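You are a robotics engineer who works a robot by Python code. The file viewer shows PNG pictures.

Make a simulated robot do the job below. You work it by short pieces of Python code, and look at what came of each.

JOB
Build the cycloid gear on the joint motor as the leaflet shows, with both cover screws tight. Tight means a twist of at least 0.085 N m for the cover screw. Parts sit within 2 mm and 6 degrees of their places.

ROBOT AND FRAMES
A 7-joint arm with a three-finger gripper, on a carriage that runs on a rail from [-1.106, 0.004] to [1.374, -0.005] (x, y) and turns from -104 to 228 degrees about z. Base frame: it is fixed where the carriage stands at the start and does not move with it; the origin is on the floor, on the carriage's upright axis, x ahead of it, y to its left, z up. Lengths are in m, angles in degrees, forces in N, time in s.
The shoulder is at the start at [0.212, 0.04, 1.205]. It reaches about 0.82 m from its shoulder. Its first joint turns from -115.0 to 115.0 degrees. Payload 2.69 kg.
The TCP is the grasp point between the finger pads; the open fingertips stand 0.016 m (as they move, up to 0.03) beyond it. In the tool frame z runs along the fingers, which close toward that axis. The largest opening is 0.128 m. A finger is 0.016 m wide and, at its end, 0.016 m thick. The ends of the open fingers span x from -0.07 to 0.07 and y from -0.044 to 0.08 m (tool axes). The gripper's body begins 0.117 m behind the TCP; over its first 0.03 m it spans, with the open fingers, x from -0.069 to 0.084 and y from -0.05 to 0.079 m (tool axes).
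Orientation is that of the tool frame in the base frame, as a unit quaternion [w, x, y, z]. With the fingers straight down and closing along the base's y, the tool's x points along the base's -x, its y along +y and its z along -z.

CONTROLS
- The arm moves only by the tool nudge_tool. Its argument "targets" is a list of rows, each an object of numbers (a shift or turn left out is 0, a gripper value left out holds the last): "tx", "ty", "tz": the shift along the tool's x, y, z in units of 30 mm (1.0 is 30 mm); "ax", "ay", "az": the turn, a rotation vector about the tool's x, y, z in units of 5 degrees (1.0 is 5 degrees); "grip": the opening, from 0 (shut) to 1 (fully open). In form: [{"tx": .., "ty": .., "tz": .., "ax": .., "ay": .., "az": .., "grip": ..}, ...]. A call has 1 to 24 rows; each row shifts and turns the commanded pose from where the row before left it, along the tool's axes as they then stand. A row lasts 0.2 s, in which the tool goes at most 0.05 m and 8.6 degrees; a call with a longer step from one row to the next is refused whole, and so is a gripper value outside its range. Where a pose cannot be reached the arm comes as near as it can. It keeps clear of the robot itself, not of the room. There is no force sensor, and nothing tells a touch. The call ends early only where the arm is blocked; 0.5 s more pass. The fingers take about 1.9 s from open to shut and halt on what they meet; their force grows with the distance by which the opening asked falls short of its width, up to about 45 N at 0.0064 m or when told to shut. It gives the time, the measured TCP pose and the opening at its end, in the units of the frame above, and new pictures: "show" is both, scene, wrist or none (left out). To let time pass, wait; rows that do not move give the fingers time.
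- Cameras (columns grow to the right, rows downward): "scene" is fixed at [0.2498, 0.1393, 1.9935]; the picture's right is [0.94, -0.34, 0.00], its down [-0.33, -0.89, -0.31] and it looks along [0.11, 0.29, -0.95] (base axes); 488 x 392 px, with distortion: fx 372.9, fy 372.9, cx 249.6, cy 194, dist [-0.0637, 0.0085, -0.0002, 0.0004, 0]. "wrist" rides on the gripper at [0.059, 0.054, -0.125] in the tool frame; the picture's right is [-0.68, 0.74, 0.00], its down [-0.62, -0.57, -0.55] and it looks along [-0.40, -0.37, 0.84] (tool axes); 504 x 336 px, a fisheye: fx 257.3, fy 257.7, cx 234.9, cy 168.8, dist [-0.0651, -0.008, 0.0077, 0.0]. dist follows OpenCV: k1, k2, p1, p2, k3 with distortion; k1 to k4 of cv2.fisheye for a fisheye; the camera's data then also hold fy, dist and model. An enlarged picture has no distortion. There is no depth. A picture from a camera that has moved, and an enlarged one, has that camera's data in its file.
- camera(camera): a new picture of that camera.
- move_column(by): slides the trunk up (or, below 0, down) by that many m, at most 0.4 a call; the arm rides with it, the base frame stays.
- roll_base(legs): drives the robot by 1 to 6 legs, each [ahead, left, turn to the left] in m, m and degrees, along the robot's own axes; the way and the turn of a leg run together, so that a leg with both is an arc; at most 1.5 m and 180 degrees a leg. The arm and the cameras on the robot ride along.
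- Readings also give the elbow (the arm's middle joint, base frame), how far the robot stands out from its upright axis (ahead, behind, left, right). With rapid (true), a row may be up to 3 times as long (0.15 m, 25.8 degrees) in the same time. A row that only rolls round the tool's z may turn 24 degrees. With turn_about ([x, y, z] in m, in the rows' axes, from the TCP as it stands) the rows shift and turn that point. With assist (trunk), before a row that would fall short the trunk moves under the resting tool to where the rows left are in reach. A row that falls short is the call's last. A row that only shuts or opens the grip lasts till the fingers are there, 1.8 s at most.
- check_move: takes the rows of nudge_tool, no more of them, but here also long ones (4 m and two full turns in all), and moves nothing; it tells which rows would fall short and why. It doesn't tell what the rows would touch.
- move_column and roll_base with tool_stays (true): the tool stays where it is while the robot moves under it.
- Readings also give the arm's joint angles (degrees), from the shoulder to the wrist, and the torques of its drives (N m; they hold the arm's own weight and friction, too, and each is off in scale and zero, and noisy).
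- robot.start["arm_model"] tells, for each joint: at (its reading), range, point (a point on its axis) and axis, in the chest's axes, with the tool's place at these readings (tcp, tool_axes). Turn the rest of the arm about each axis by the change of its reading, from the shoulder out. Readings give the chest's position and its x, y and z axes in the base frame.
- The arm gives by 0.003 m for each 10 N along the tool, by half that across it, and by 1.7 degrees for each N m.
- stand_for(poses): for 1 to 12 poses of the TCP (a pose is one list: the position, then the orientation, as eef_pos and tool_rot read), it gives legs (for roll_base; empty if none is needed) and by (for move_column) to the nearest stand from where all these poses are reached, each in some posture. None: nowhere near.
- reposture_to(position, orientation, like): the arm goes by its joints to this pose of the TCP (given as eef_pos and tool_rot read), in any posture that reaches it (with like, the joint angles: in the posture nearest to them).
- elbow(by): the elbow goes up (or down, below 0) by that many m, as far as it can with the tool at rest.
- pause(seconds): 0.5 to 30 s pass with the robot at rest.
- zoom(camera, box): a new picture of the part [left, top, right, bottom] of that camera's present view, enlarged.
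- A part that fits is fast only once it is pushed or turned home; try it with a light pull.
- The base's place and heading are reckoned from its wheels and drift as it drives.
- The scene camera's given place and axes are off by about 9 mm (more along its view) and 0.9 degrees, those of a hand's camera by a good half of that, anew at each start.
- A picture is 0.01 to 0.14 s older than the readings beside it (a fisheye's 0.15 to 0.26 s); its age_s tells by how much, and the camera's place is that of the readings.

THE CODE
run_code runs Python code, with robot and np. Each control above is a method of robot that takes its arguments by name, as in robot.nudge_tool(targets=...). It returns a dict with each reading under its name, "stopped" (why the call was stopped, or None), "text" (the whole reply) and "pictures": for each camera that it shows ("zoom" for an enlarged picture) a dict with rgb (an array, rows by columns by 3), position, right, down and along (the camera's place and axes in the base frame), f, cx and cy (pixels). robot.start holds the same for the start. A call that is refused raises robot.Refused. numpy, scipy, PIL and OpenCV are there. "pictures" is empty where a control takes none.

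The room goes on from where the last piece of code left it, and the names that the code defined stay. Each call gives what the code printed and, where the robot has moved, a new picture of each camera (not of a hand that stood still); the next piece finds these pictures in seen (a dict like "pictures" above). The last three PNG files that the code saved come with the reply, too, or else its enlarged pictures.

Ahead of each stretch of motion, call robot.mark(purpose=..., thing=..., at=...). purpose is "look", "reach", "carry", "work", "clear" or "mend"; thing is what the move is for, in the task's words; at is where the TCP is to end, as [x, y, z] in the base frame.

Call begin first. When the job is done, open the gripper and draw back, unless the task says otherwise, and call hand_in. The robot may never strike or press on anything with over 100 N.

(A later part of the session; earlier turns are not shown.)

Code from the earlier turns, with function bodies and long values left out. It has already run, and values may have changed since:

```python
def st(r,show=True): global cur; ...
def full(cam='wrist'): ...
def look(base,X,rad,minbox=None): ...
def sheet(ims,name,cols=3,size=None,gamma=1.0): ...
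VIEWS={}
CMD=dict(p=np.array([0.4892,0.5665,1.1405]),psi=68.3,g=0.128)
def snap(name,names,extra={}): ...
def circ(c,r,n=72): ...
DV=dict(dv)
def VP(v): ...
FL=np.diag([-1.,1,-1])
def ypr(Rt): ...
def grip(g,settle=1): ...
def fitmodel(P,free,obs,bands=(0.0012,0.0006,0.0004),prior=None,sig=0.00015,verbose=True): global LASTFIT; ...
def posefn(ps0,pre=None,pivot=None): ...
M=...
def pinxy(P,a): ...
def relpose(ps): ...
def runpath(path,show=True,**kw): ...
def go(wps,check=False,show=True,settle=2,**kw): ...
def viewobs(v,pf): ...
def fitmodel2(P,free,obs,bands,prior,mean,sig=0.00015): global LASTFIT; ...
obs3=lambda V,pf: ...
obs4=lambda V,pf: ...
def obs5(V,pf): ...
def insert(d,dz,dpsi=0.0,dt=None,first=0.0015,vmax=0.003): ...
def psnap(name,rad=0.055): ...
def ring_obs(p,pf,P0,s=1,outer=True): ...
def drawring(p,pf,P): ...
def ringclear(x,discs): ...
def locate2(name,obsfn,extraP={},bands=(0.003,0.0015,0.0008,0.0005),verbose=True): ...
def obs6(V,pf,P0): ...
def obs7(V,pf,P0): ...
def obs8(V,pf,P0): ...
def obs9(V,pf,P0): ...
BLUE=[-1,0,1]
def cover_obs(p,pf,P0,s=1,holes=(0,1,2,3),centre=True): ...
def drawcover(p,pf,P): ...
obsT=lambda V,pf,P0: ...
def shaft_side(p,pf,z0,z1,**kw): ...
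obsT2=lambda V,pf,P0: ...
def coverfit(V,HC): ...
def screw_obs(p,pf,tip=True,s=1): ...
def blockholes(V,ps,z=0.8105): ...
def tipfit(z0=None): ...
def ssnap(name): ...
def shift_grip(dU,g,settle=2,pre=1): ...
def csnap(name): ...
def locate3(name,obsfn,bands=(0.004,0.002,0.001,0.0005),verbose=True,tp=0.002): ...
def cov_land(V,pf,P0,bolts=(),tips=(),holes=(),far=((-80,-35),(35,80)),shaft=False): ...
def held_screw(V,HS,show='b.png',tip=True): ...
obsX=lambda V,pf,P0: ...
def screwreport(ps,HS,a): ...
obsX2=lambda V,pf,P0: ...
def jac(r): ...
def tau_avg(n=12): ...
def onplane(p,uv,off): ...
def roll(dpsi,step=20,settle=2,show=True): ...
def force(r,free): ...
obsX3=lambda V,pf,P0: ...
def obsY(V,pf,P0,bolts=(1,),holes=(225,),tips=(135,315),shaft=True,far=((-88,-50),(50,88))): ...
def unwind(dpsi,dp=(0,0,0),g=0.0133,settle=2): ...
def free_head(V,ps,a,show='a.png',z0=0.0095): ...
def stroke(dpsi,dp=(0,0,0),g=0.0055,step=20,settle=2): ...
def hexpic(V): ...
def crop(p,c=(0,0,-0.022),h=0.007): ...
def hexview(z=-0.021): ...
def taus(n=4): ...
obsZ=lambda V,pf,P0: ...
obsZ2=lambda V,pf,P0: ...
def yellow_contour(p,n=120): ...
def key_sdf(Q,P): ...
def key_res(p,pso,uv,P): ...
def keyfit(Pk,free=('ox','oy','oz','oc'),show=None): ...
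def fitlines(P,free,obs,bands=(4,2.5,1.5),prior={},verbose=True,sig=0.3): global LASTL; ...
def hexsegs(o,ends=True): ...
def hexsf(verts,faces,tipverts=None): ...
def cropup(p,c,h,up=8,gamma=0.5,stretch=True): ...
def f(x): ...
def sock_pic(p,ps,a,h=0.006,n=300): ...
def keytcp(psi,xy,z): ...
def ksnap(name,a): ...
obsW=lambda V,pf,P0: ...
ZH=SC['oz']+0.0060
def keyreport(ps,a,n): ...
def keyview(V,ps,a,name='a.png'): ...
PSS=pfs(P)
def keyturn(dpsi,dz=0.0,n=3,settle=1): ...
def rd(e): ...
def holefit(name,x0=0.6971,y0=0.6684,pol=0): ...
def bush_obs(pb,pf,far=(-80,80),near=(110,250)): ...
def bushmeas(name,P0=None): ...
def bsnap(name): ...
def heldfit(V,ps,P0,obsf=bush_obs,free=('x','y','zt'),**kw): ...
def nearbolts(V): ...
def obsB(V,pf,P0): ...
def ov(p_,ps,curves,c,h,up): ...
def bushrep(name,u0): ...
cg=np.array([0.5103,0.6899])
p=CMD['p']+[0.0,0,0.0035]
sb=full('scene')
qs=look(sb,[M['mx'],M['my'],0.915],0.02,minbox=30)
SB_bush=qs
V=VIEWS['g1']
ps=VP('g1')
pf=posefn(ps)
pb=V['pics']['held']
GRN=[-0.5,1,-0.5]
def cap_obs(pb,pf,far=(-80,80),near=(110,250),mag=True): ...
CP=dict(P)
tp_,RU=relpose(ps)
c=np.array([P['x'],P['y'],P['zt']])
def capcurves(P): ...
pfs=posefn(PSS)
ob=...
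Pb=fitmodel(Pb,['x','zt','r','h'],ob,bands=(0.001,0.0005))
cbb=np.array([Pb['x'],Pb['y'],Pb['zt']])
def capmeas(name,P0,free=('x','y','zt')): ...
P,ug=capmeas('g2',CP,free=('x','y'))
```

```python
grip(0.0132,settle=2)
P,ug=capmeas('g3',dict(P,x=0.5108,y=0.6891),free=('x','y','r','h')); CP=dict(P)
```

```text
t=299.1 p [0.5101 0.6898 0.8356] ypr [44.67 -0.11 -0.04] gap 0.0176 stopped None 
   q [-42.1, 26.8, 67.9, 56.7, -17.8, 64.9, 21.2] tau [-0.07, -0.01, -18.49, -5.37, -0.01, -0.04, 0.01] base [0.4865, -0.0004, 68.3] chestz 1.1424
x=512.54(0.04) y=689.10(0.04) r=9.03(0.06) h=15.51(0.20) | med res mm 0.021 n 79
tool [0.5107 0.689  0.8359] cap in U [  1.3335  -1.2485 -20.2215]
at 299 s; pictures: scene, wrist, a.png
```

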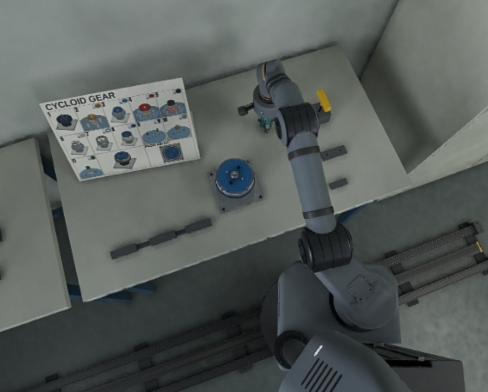

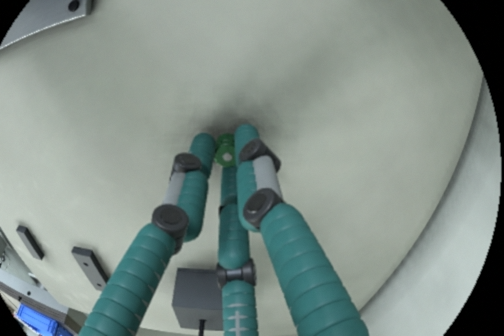

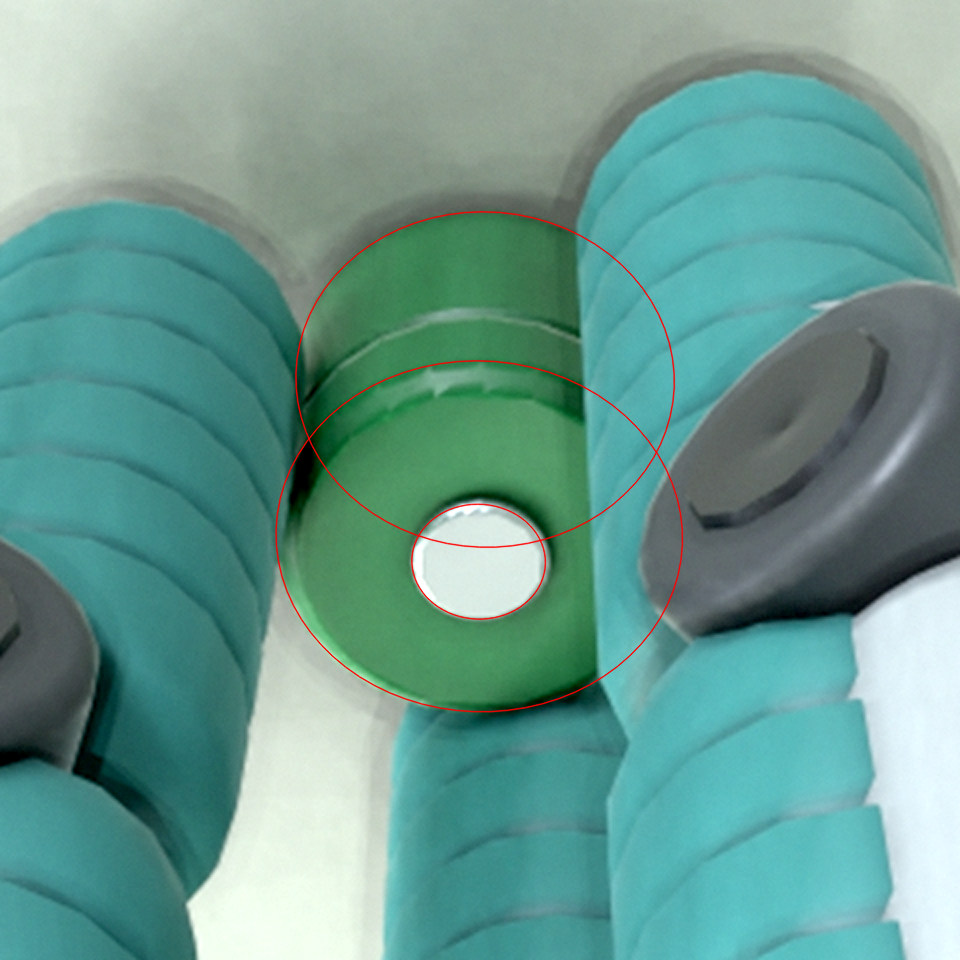

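```python
robot.mark(purpose='carry',thing='green cap',at=[0.3365,0.5195,0.953])
go([(CMD['p']+[-0.002,-0.002,0.025],None,None),([0.43,0.610,0.965],None,None),([0.355,0.537,0.982],None,None),([0.3369,0.5184,0.973],None,None)],vmax=0.03,settle=3)
def caprep(name,u0,free=('x','y')):
    V=bsnap(name); sb=full('scene'); V['scene']=look(sb,[M['mx'],M['my'],0.93],0.02,minbox=30)
    ps=locate3(name,obsB); tp_,RU=relpose(ps); c=tp_+RU@u0; print('tool',tp_,ypr(RU@FL))
    P=heldfit(V,ps,dict(CP,x=c[0],y=c[1],zt=c[2]),obsf=cap_obs,free=free,far=(-70,30),near=(160,250))
    c=np.array([P['x'],P['y'],P['zt']]); u=RU.T@(c-tp_); d=np.r_[np.array([M['mx'],M['my']])-c[:2],0]; print('cap top',c,'in U',1000*u,'need',1000*d,'bottom over bush %.2f'%(1000*(c[2]-P['h']-0.918)))
    sh=np.array([M['mx'],M['my'],M['zf']+M['hsh']]); bt=np.array([M['mx'],M['my'],0.918])
    im1=ov(V['pics']['held'],ps,capcurves(P)+[circ(sh,M['rsh']),circ(bt-[0,0,0.0005],0.012),circ(bt,0.0046)],c-[0,0,0.015],240,2)
    im2=ov(V['scene'],PSS,capcurves(P)[:2]+[circ(bt-[0,0,0.0005],0.012)]+[circ(np.r_[pinxy(M,a),M['zf']+M['ht']],M['rt']) for a in (135,315)]+[circ(np.r_[pinxy(M,225),ZH],0.0048)],c-[0,0,0.02],160,3)
    sheet([im1,im2],'a.png'); return d,u,c
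d,ug,c=caprep('g4',ug)
```

```text
t=302.2 p [0.3359 0.5192 0.9708] ypr [44.67  0.34 -0.23] gap 0.0176 stopped None 
   q [-72.1, 42.3, 29.0, 101.3, -15.6, 58.4, 37.7] tau [0.11, -0.27, -13.35, -4.88, 0.0, -0.1, 0.0] base [0.4865, -0.0004, 68.3] chestz 1.1402
   cmd [0.3369 0.5184 0.973 ] 45.0 err mm [-1.   0.8 -2.2] rows 15
ex=-0.22(0.16) ey=0.89(0.07) ez=0.09(0.09) ea=1.22(0.71) eb=-0.89(1.07) ec=-2.12(0.69) | med res mm 0.033 n 112
tool [0.3356 0.52   0.9706] [44.7028  0.0284 -0.2284]
x=337.47(0.02) y=520.03(0.03) | med res mm 0.025 n 84
cap top [0.3375 0.52   0.9504] in U [  1.3302  -1.2475 -20.2215] need [-0.2588 -0.286   0.    ] bottom over bush 16.87
at 302 s; pictures: scene, wrist, a.png
```

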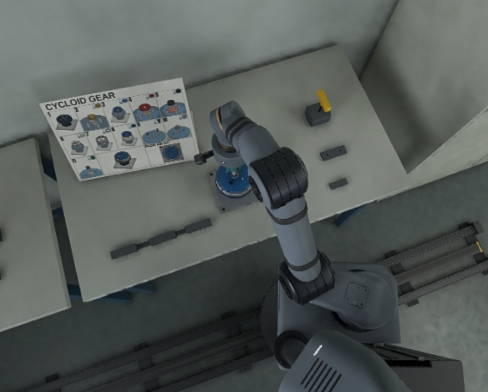

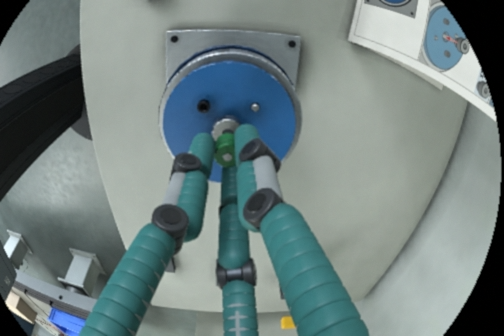

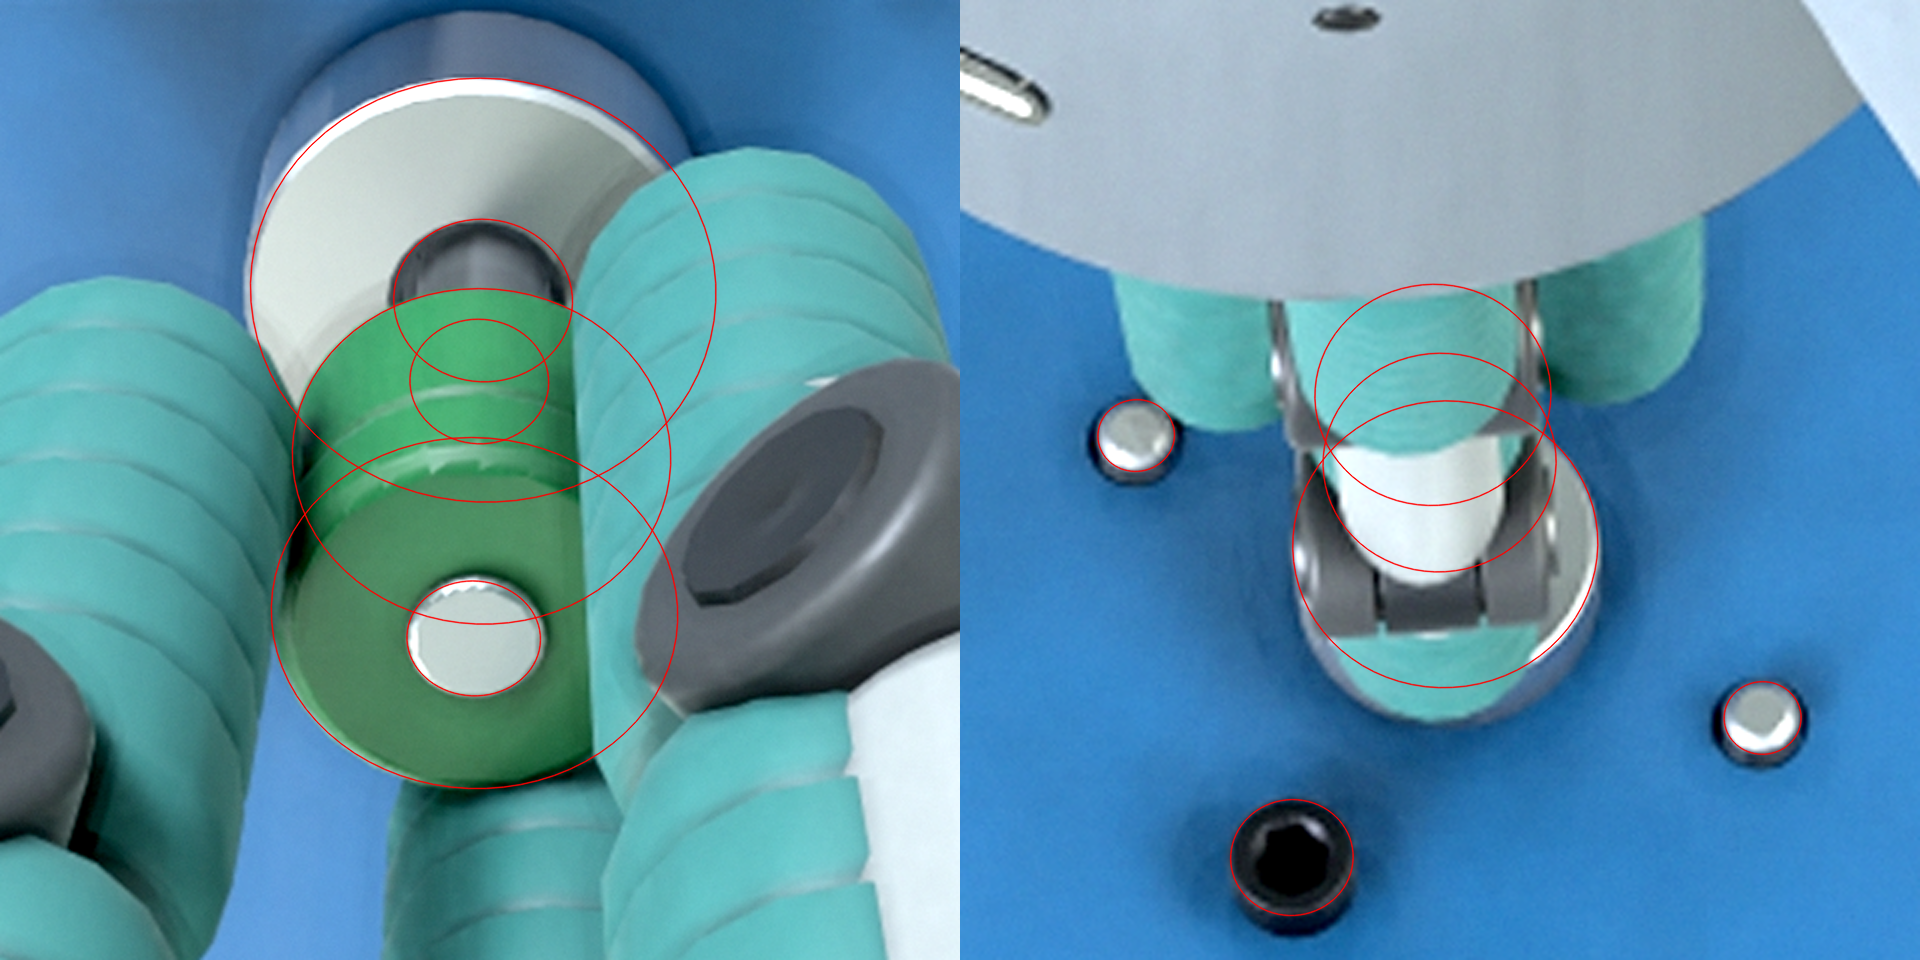

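```python
insert(np.array([0.0002,-0.0003,0]),0.0055,first=0.0025,vmax=0.003)
d,ug,c=caprep('g5',ug); FREE=np.array(cur['joint torques'])
```

```text
t=303.5 p [0.3372 0.5191 0.9647] ypr [44.67  0.34 -0.23] gap 0.0176 stopped None 
   q [-72.3, 42.7, 29.6, 101.9, -15.2, 57.0, 37.9] tau [0.03, -0.3, -13.31, -5.34, 0.0, -0.07, -0.05] base [0.4865, -0.0004, 68.3] chestz 1.1402
   cmd [0.3371 0.5181 0.9675] 45.0 err mm [ 0.1  1.  -2.8] rows 6
ex=0.90(0.16) ey=0.33(0.07) ez=-1.17(0.09) ea=0.20(0.72) eb=-0.31(1.08) ec=0.99(0.69) | med res mm 0.037 n 112
tool [0.3367 0.5198 0.9647] [44.7142  0.0478 -0.2248]
x=338.52(0.02) y=519.84(0.03) | med res mm 0.028 n 84
cap top [0.3385 0.5198 0.9445] in U [  1.3321  -1.2408 -20.2215] need [-1.3082 -0.0965  0.    ] bottom over bush 10.95
at 304 s; pictures: scene, wrist, a.png
```

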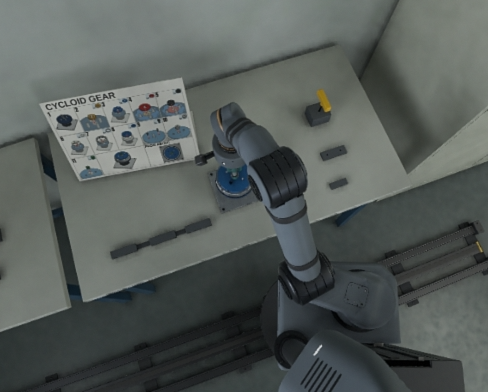

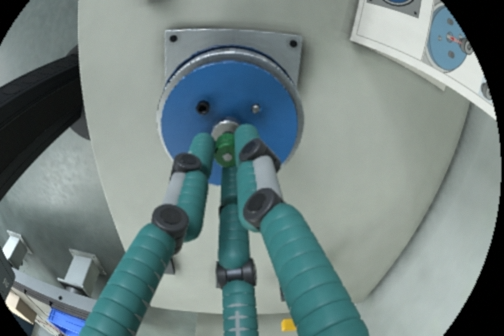

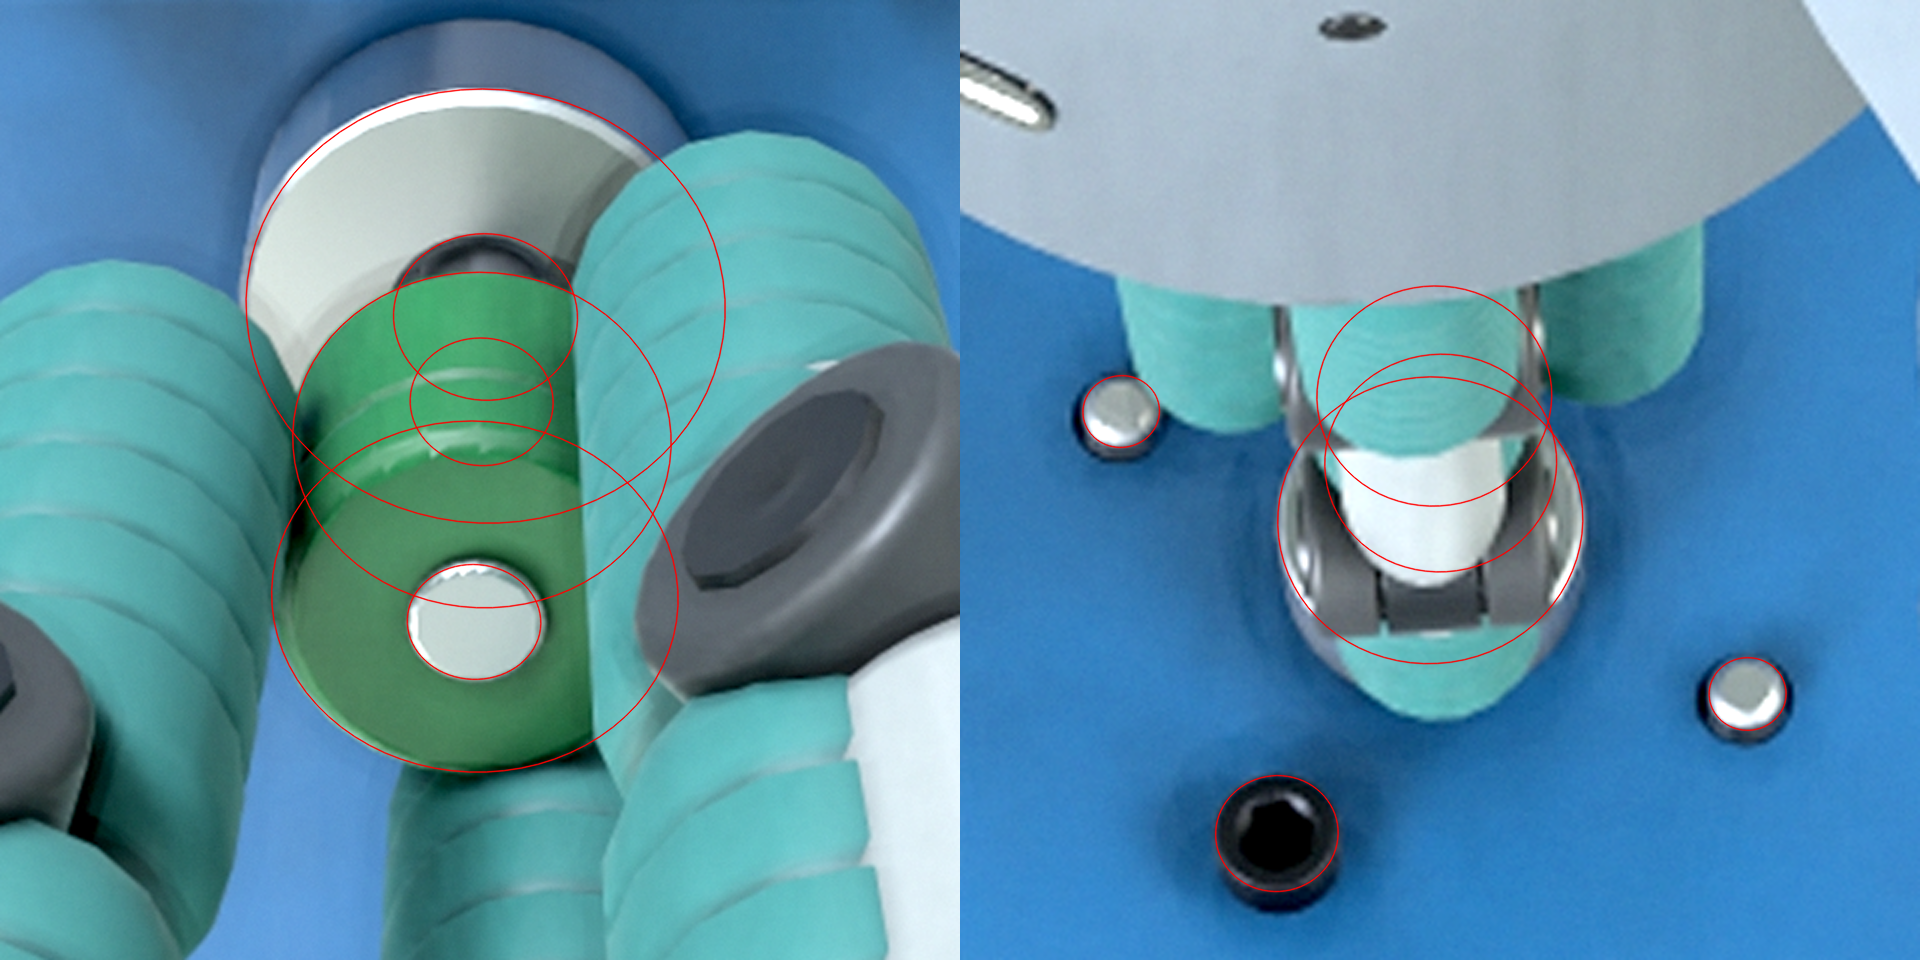

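```python
insert(np.array([-0.0005,0.0,0]),0.0055,first=0.0012,vmax=0.002)
d,ug,c=caprep('g6',ug); force(cur,FREE)
```

```text
t=305.2 p [0.335  0.5183 0.9594] ypr [44.77  0.34 -0.23] gap 0.0176 stopped None 
   q [-72.4, 42.8, 30.2, 102.2, -14.9, 56.0, 38.3] tau [0.0, -0.02, -13.22, -5.02, 0.02, -0.06, -0.05] base [0.4865, -0.0004, 68.3] chestz 1.1402
   cmd [0.3366 0.5181 0.962 ] 45.0 err mm [-1.6  0.2 -2.6] rows 8
ex=-0.64(0.16) ey=0.89(0.07) ez=0.32(0.09) ea=1.01(0.71) eb=-1.82(1.17) ec=-1.23(0.68) | med res mm 0.033 n 112
tool [0.3362 0.52   0.9601] [44.7247  0.0681 -0.2268]
x=338.06(0.02) y=519.95(0.03) | med res mm 0.023 n 85
cap top [0.3381 0.5199 0.9399] in U [  1.3319  -1.2377 -20.2214] need [-0.8451 -0.2098  0.    ] bottom over bush 6.39
F [ 0.4 -0.6  0. ] tau7 -0.05
at 305 s; pictures: scene, wrist, a.png
```

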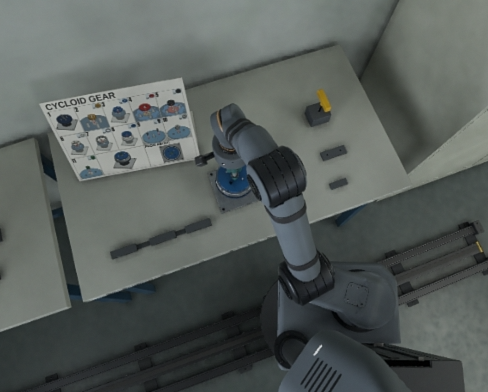

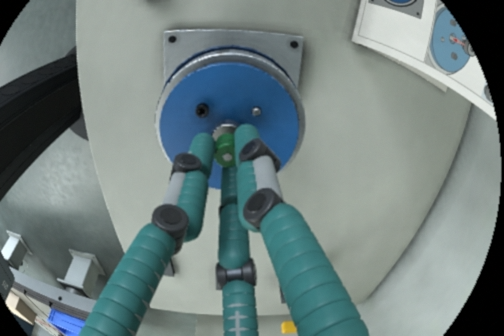

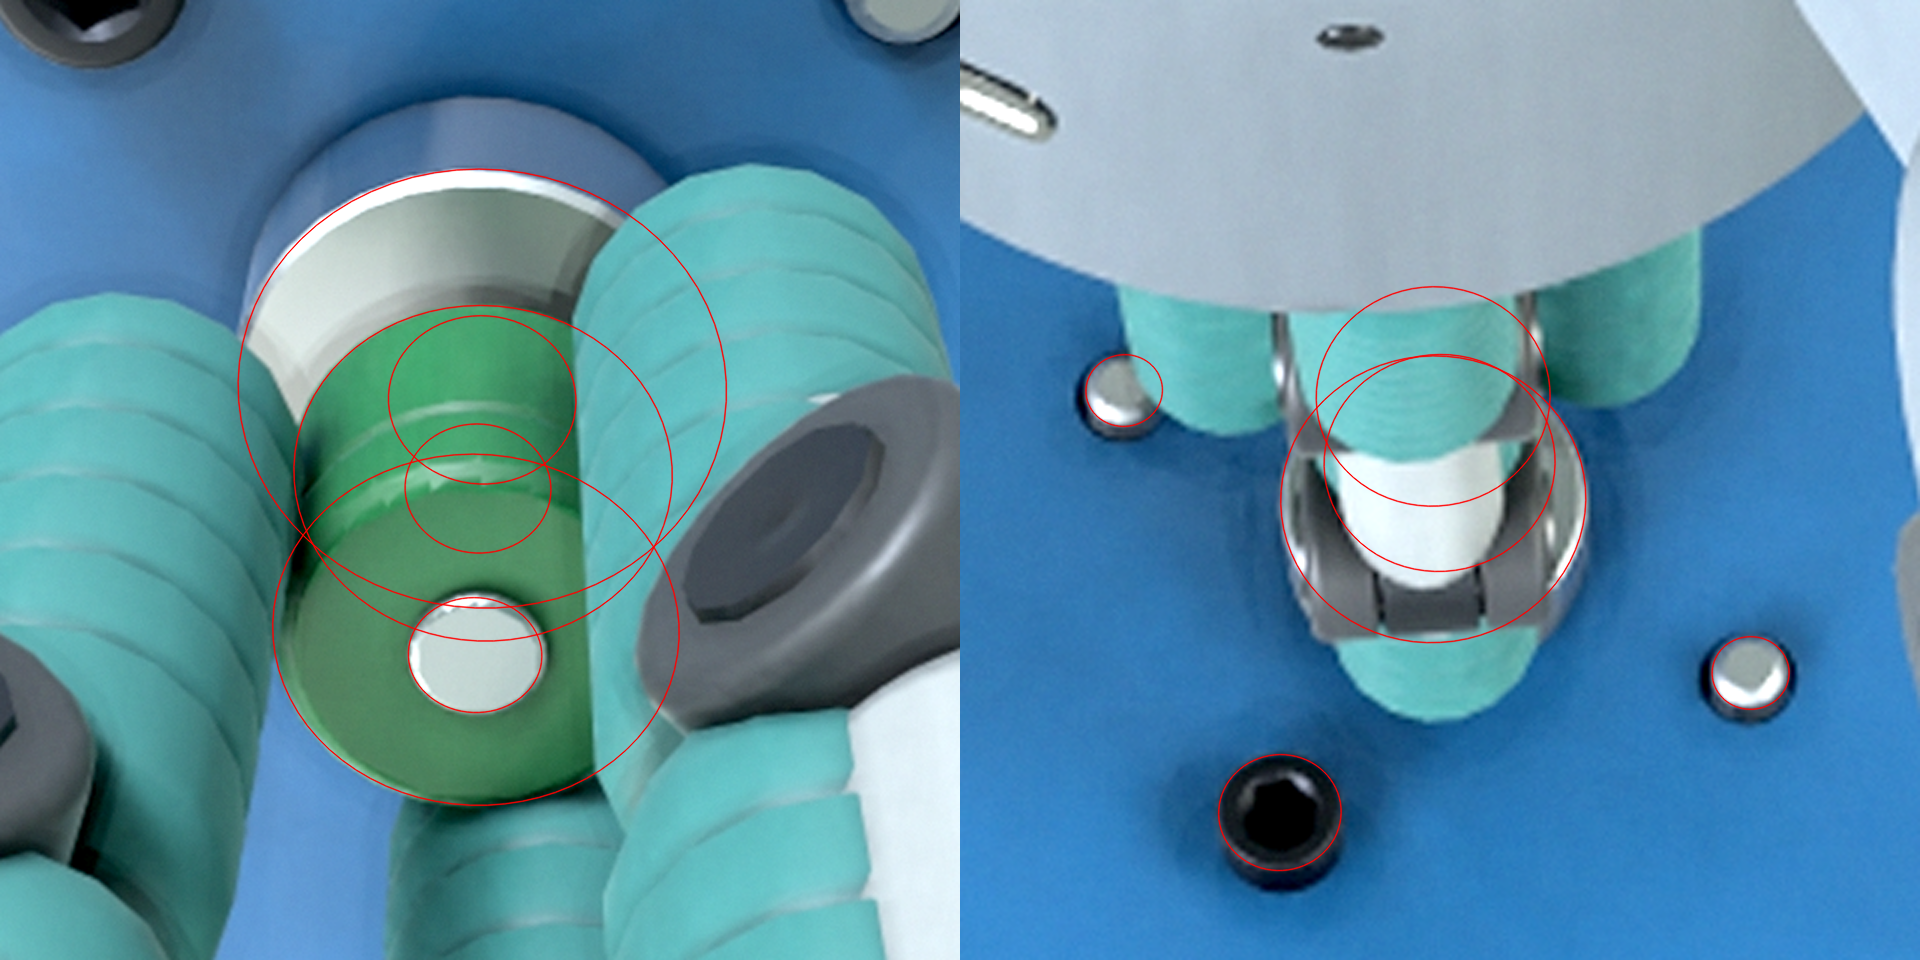

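```python
insert(np.array([-0.0001,0.0,0]),0.008,first=0.002,vmax=0.002)
d,ug,c=caprep('g7',ug); force(cur,FREE)
```

```text
t=306.9 p [0.3356 0.5198 0.9548] ypr [44.77 -0.02 -0.26] gap 0.0176 stopped None 
   q [-72.8, 43.2, 31.0, 102.8, -14.5, 54.1, 38.9] tau [-0.08, -0.1, -12.47, -4.15, 0.2, -0.22, -0.03] base [0.4865, -0.0004, 68.3] chestz 1.1402
   cmd [0.3365 0.5181 0.954 ] 45.0 err mm [-0.9  1.7  0.8] rows 8
ex=-0.44(0.14) ey=0.74(0.06) ez=-0.26(0.08) ea=3.86(0.72) eb=-0.56(1.08) ec=1.38(0.68) | med res mm 0.030 n 112
tool [0.3363 0.5196 0.9531] [44.774  -0.2355 -0.082 ]
x=338.23(0.02) y=519.74(0.03) | med res mm 0.018 n 83
cap top [0.3382 0.5197 0.9329] in U [  1.3636  -1.2319 -20.2216] need [-1.0148  0.0034  0.    ] bottom over bush -0.62
F [ 0.3 -1.1 -2.1] tau7 -0.03
at 307 s; pictures: scene, wrist, a.png
```

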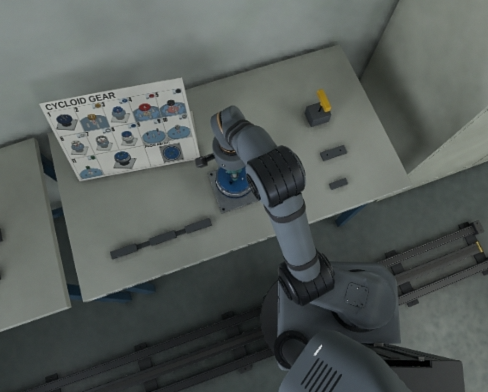

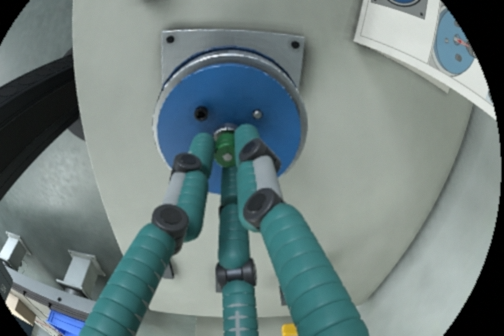

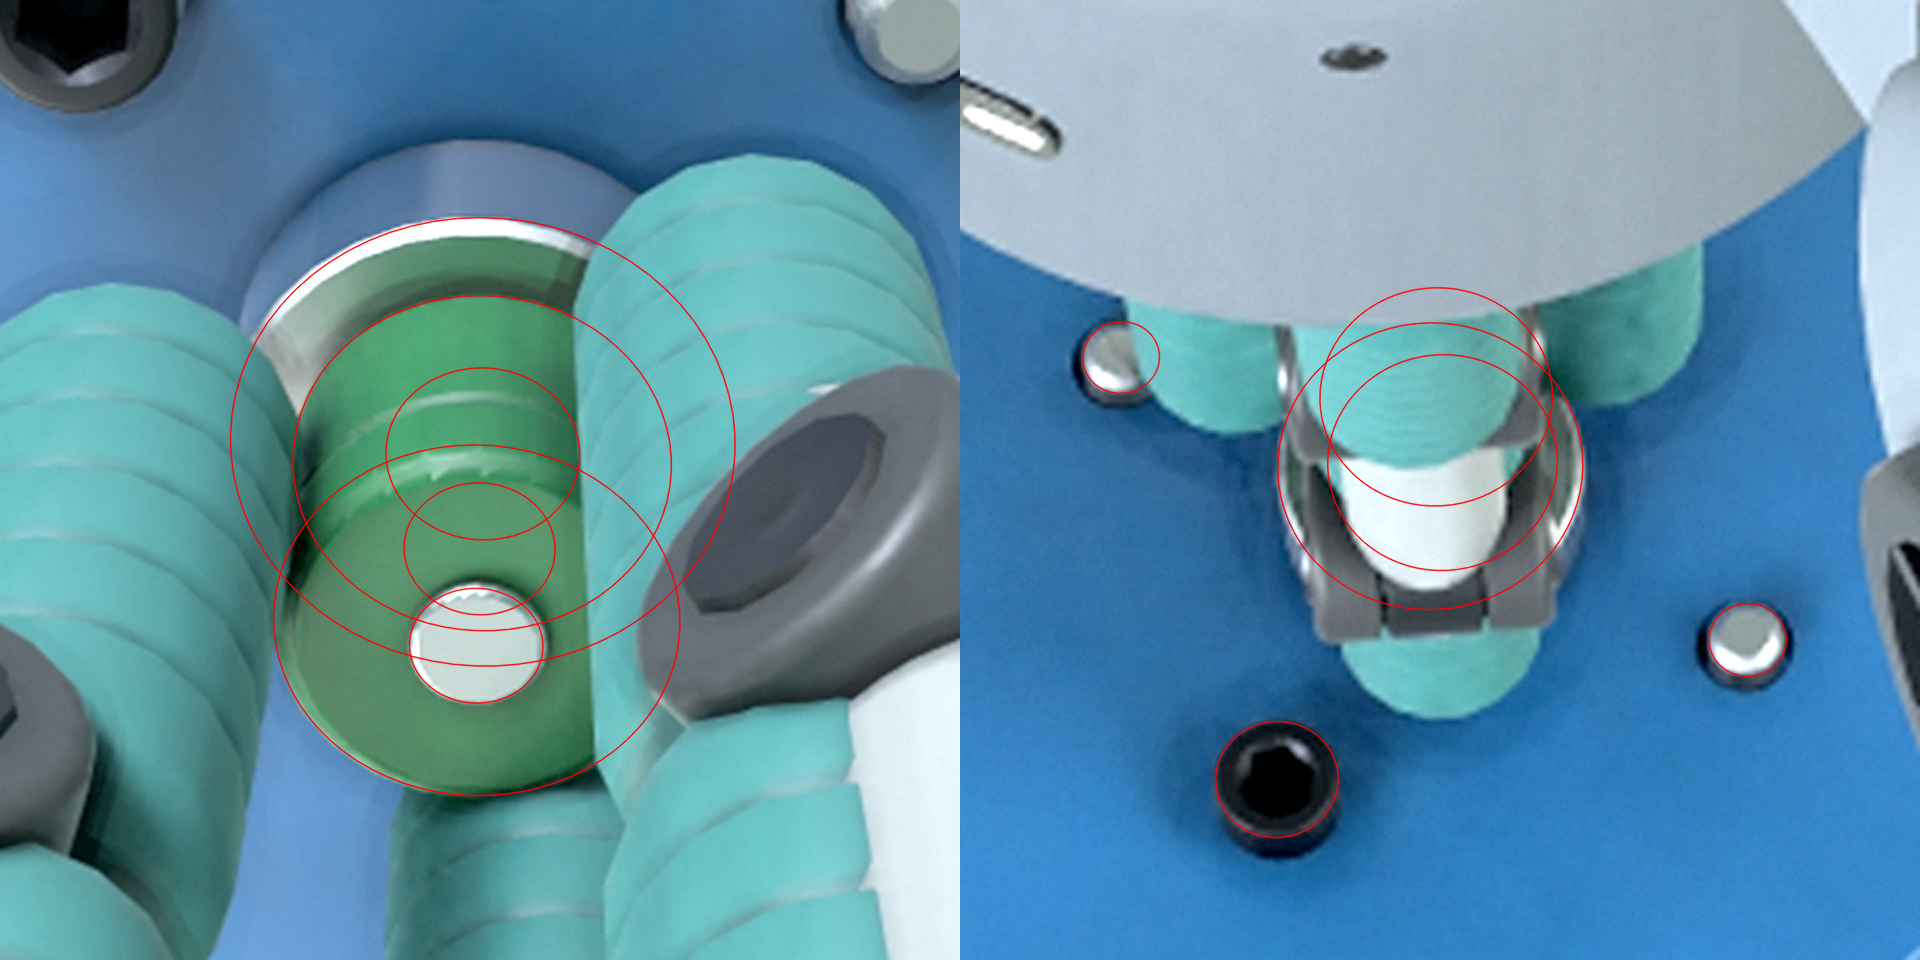

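```python
robot.mark(purpose='work',thing='green cap',at=[0.3365,0.5195,0.952])
insert(np.array([0.0,0.0,0]),0.0045,first=0.002,vmax=0.002)
d,ug,c=caprep('g8',ug); force(cur,FREE)
```

```text
t=308.4 p [0.3356 0.5196 0.9547] ypr [44.56 -0.32 -0.13] gap 0.0176 stopped None 
   q [-72.9, 43.2, 31.0, 102.9, -14.5, 53.7, 39.1] tau [0.22, -0.26, -7.71, -2.14, 0.02, 0.13, 0.0] base [0.4865, -0.0004, 68.3] chestz 1.1404
   cmd [0.3365 0.5181 0.9495] 45.0 err mm [-0.9  1.5  5.2] rows 7
ex=0.14(0.15) ey=-0.07(0.06) ez=0.16(0.09) ea=1.33(0.71) eb=-0.42(1.11) ec=-0.50(0.67) | med res mm 0.035 n 112
tool [0.3364 0.5195 0.953 ] [44.7353 -0.3217  0.03  ]
x=338.28(0.02) y=519.70(0.03) | med res mm 0.024 n 82
cap top [0.3383 0.5197 0.9328] in U [  1.3785  -1.2265 -20.2217] need [-1.0706  0.0364  0.    ] bottom over bush -0.70
F [  0.4  -0.7 -14.7] tau7 0.0
at 308 s; pictures: scene, wrist, a.png
```

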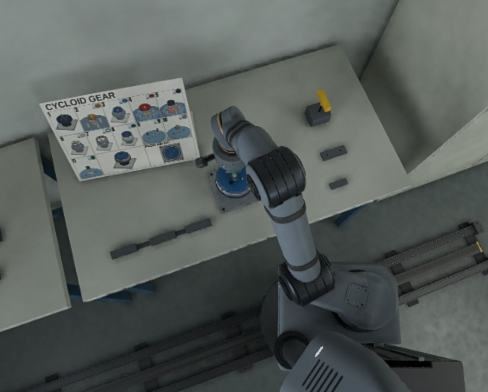

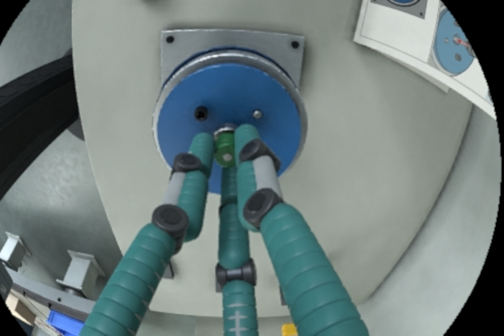

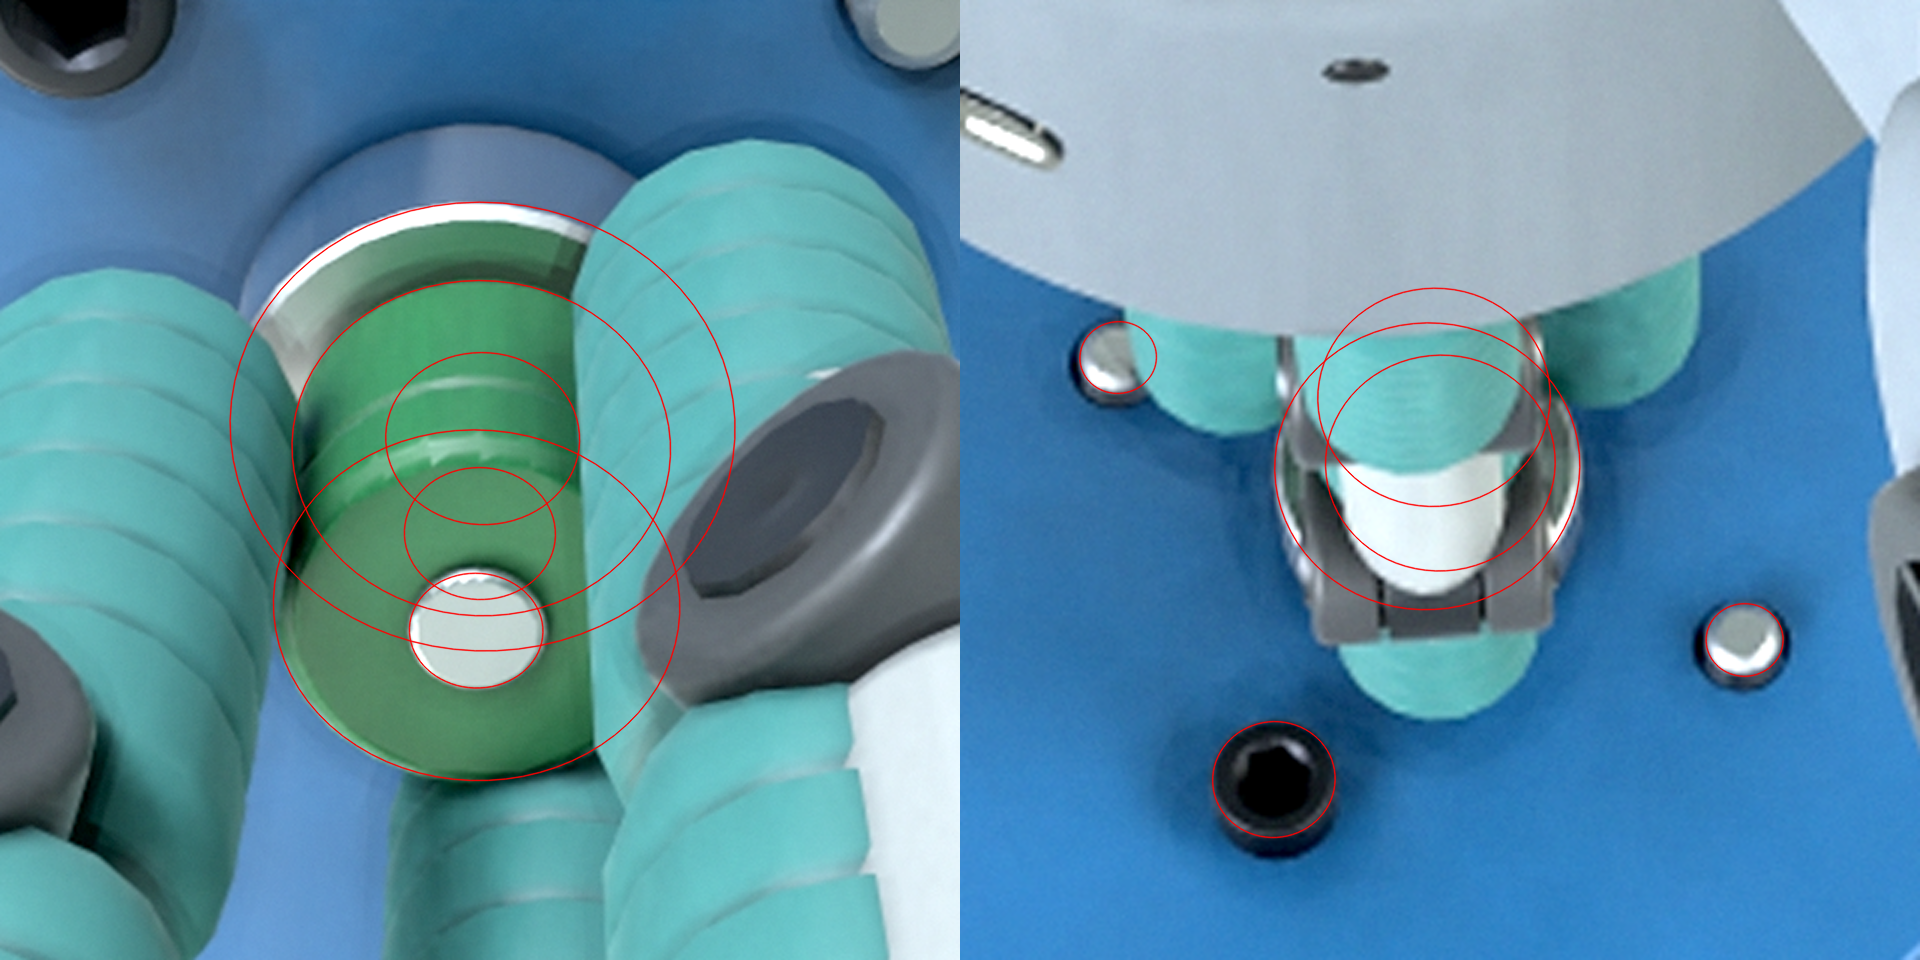

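```python
p=CMD['p'].copy()
go([(p+[0,0,-0.004],None,None)],vmax=0.002,settle=2,show=True); force(cur,FREE)
d,ug,c=caprep('g9',ug)
```

```text
t=309.5 p [0.3356 0.5195 0.9547] ypr [44.56 -0.32 -0.13] gap 0.0176 stopped None 
   q [-72.8, 43.1, 31.2, 102.7, -14.5, 53.7, 39.2] tau [-0.9, -0.94, -4.93, -0.74, 0.46, -0.19, 0.0] base [0.4865, -0.0004, 68.3] chestz 1.1403
   cmd [0.3365 0.5181 0.9455] 45.0 err mm [-0.9  1.4  9.2] rows 5
F [ -1.8  -0.3 -22.8] tau7 0.0
ex=0.10(0.15) ey=-0.09(0.06) ez=0.22(0.09) ea=0.94(0.70) eb=-1.25(1.15) ec=-0.39(0.67) | med res mm 0.036 n 112
tool [0.3363 0.5195 0.9531] [44.7271 -0.369   0.0302]
x=338.26(0.02) y=519.74(0.03) | med res mm 0.026 n 83
cap top [0.3383 0.5197 0.9329] in U [  1.4308  -1.221  -20.222 ] need [-1.048   0.0034  0.    ] bottom over bush -0.65
at 310 s; pictures: scene, wrist, a.png
```

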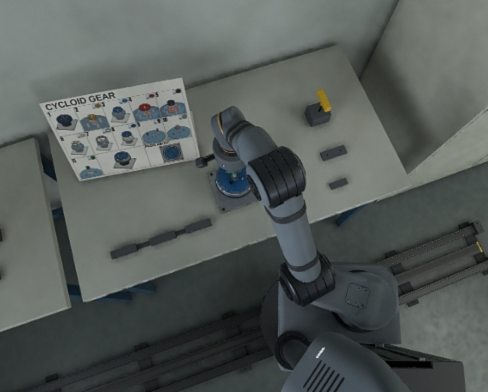

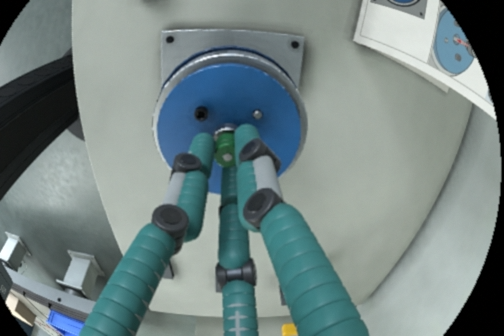

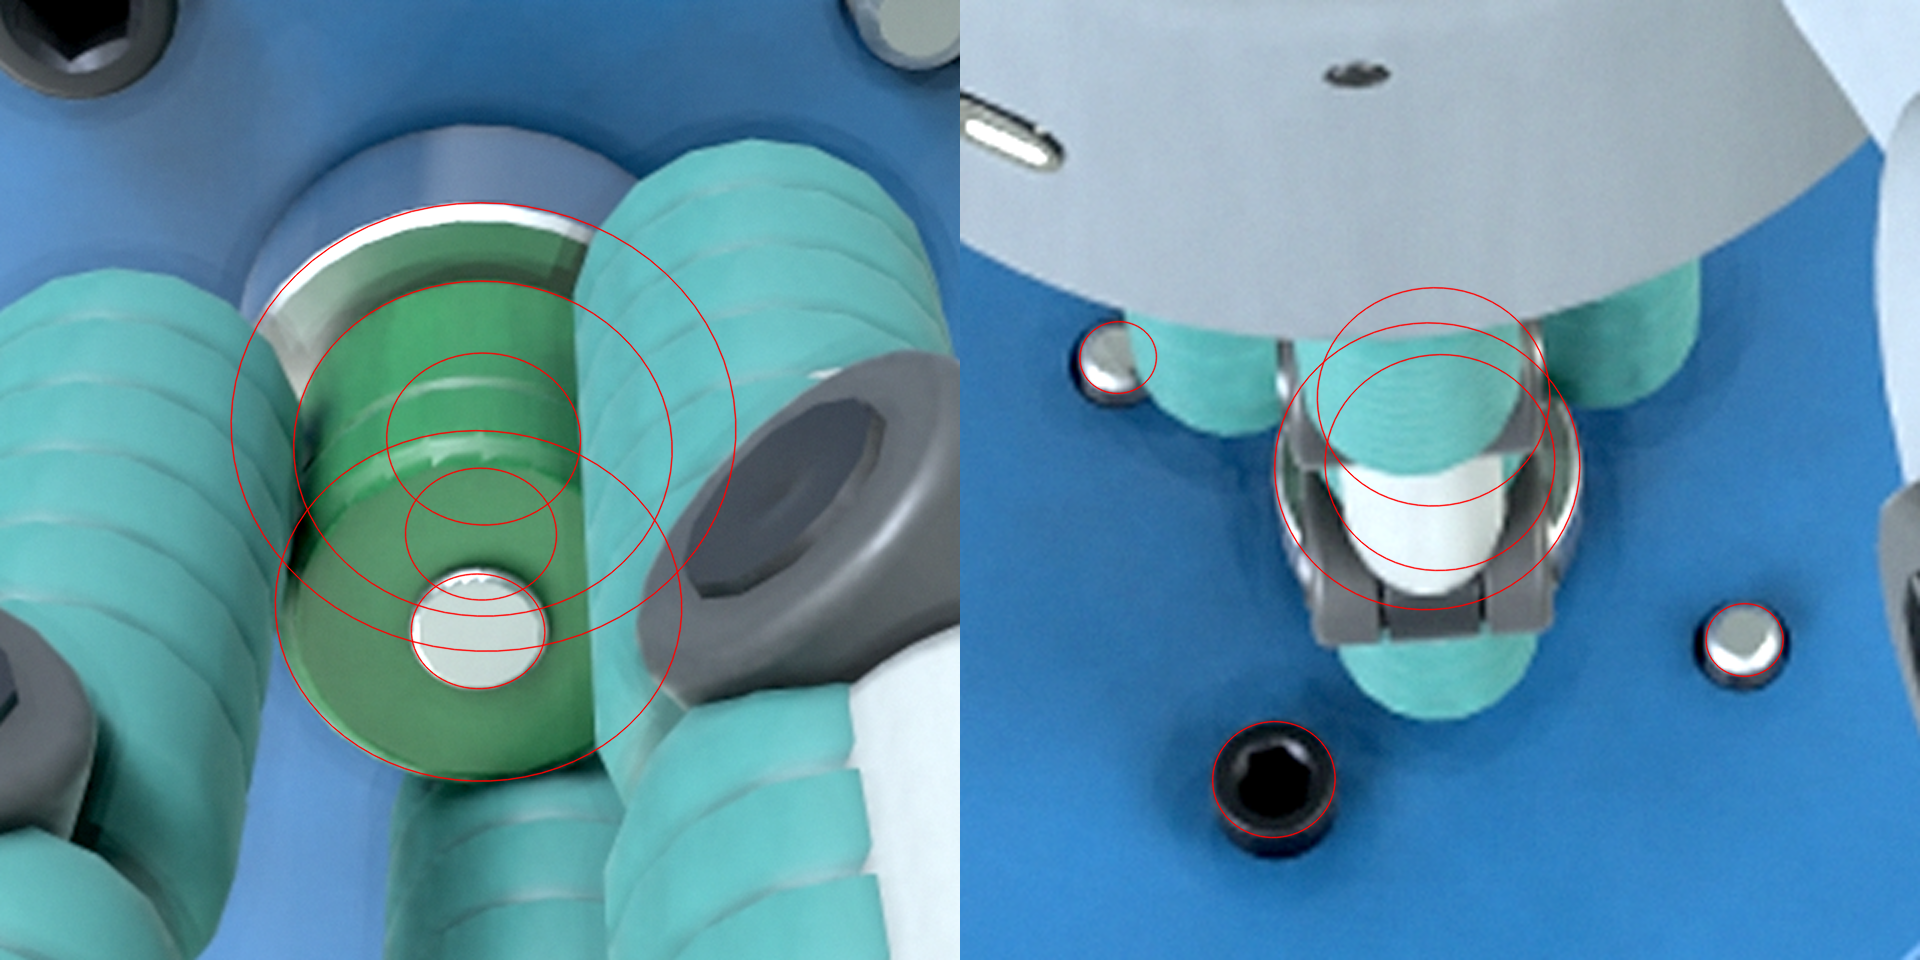

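```python
go([([*CMD['p'][:2],0.9585],None,None)],vmax=0.004,settle=2,show=True); force(cur,FREE)
d,ug,c=caprep('g10',ug)
```

```text
t=311.0 p [0.3356 0.5197 0.9547] ypr [44.77 -0.02 -0.26] gap 0.0176 stopped None 
   q [-72.7, 43.0, 30.8, 103.0, -14.6, 54.1, 39.1] tau [-1.52, -1.03, -15.0, -5.66, 0.56, 0.32, 0.02] base [0.4865, -0.0004, 68.3] chestz 1.1409
   cmd [0.3365 0.5181 0.9585] 45.0 err mm [-0.9  1.6 -3.8] rows 7
F [-2.3 -1.8  5.3] tau7 0.02
ex=0.67(0.15) ey=-0.10(0.06) ez=0.67(0.09) ea=0.41(0.70) eb=-1.23(1.11) ec=-1.01(0.68) | med res mm 0.034 n 112
tool [0.3363 0.5197 0.9531] [44.744  -0.1357 -0.2718]
x=338.24(0.02) y=519.77(0.03) | med res mm 0.017 n 84
cap top [0.3382 0.5198 0.9329] in U [  1.3976  -1.2452 -20.222 ] need [-1.0233 -0.0265  0.    ] bottom over bush -0.66
at 311 s; pictures: scene, wrist, a.png
```

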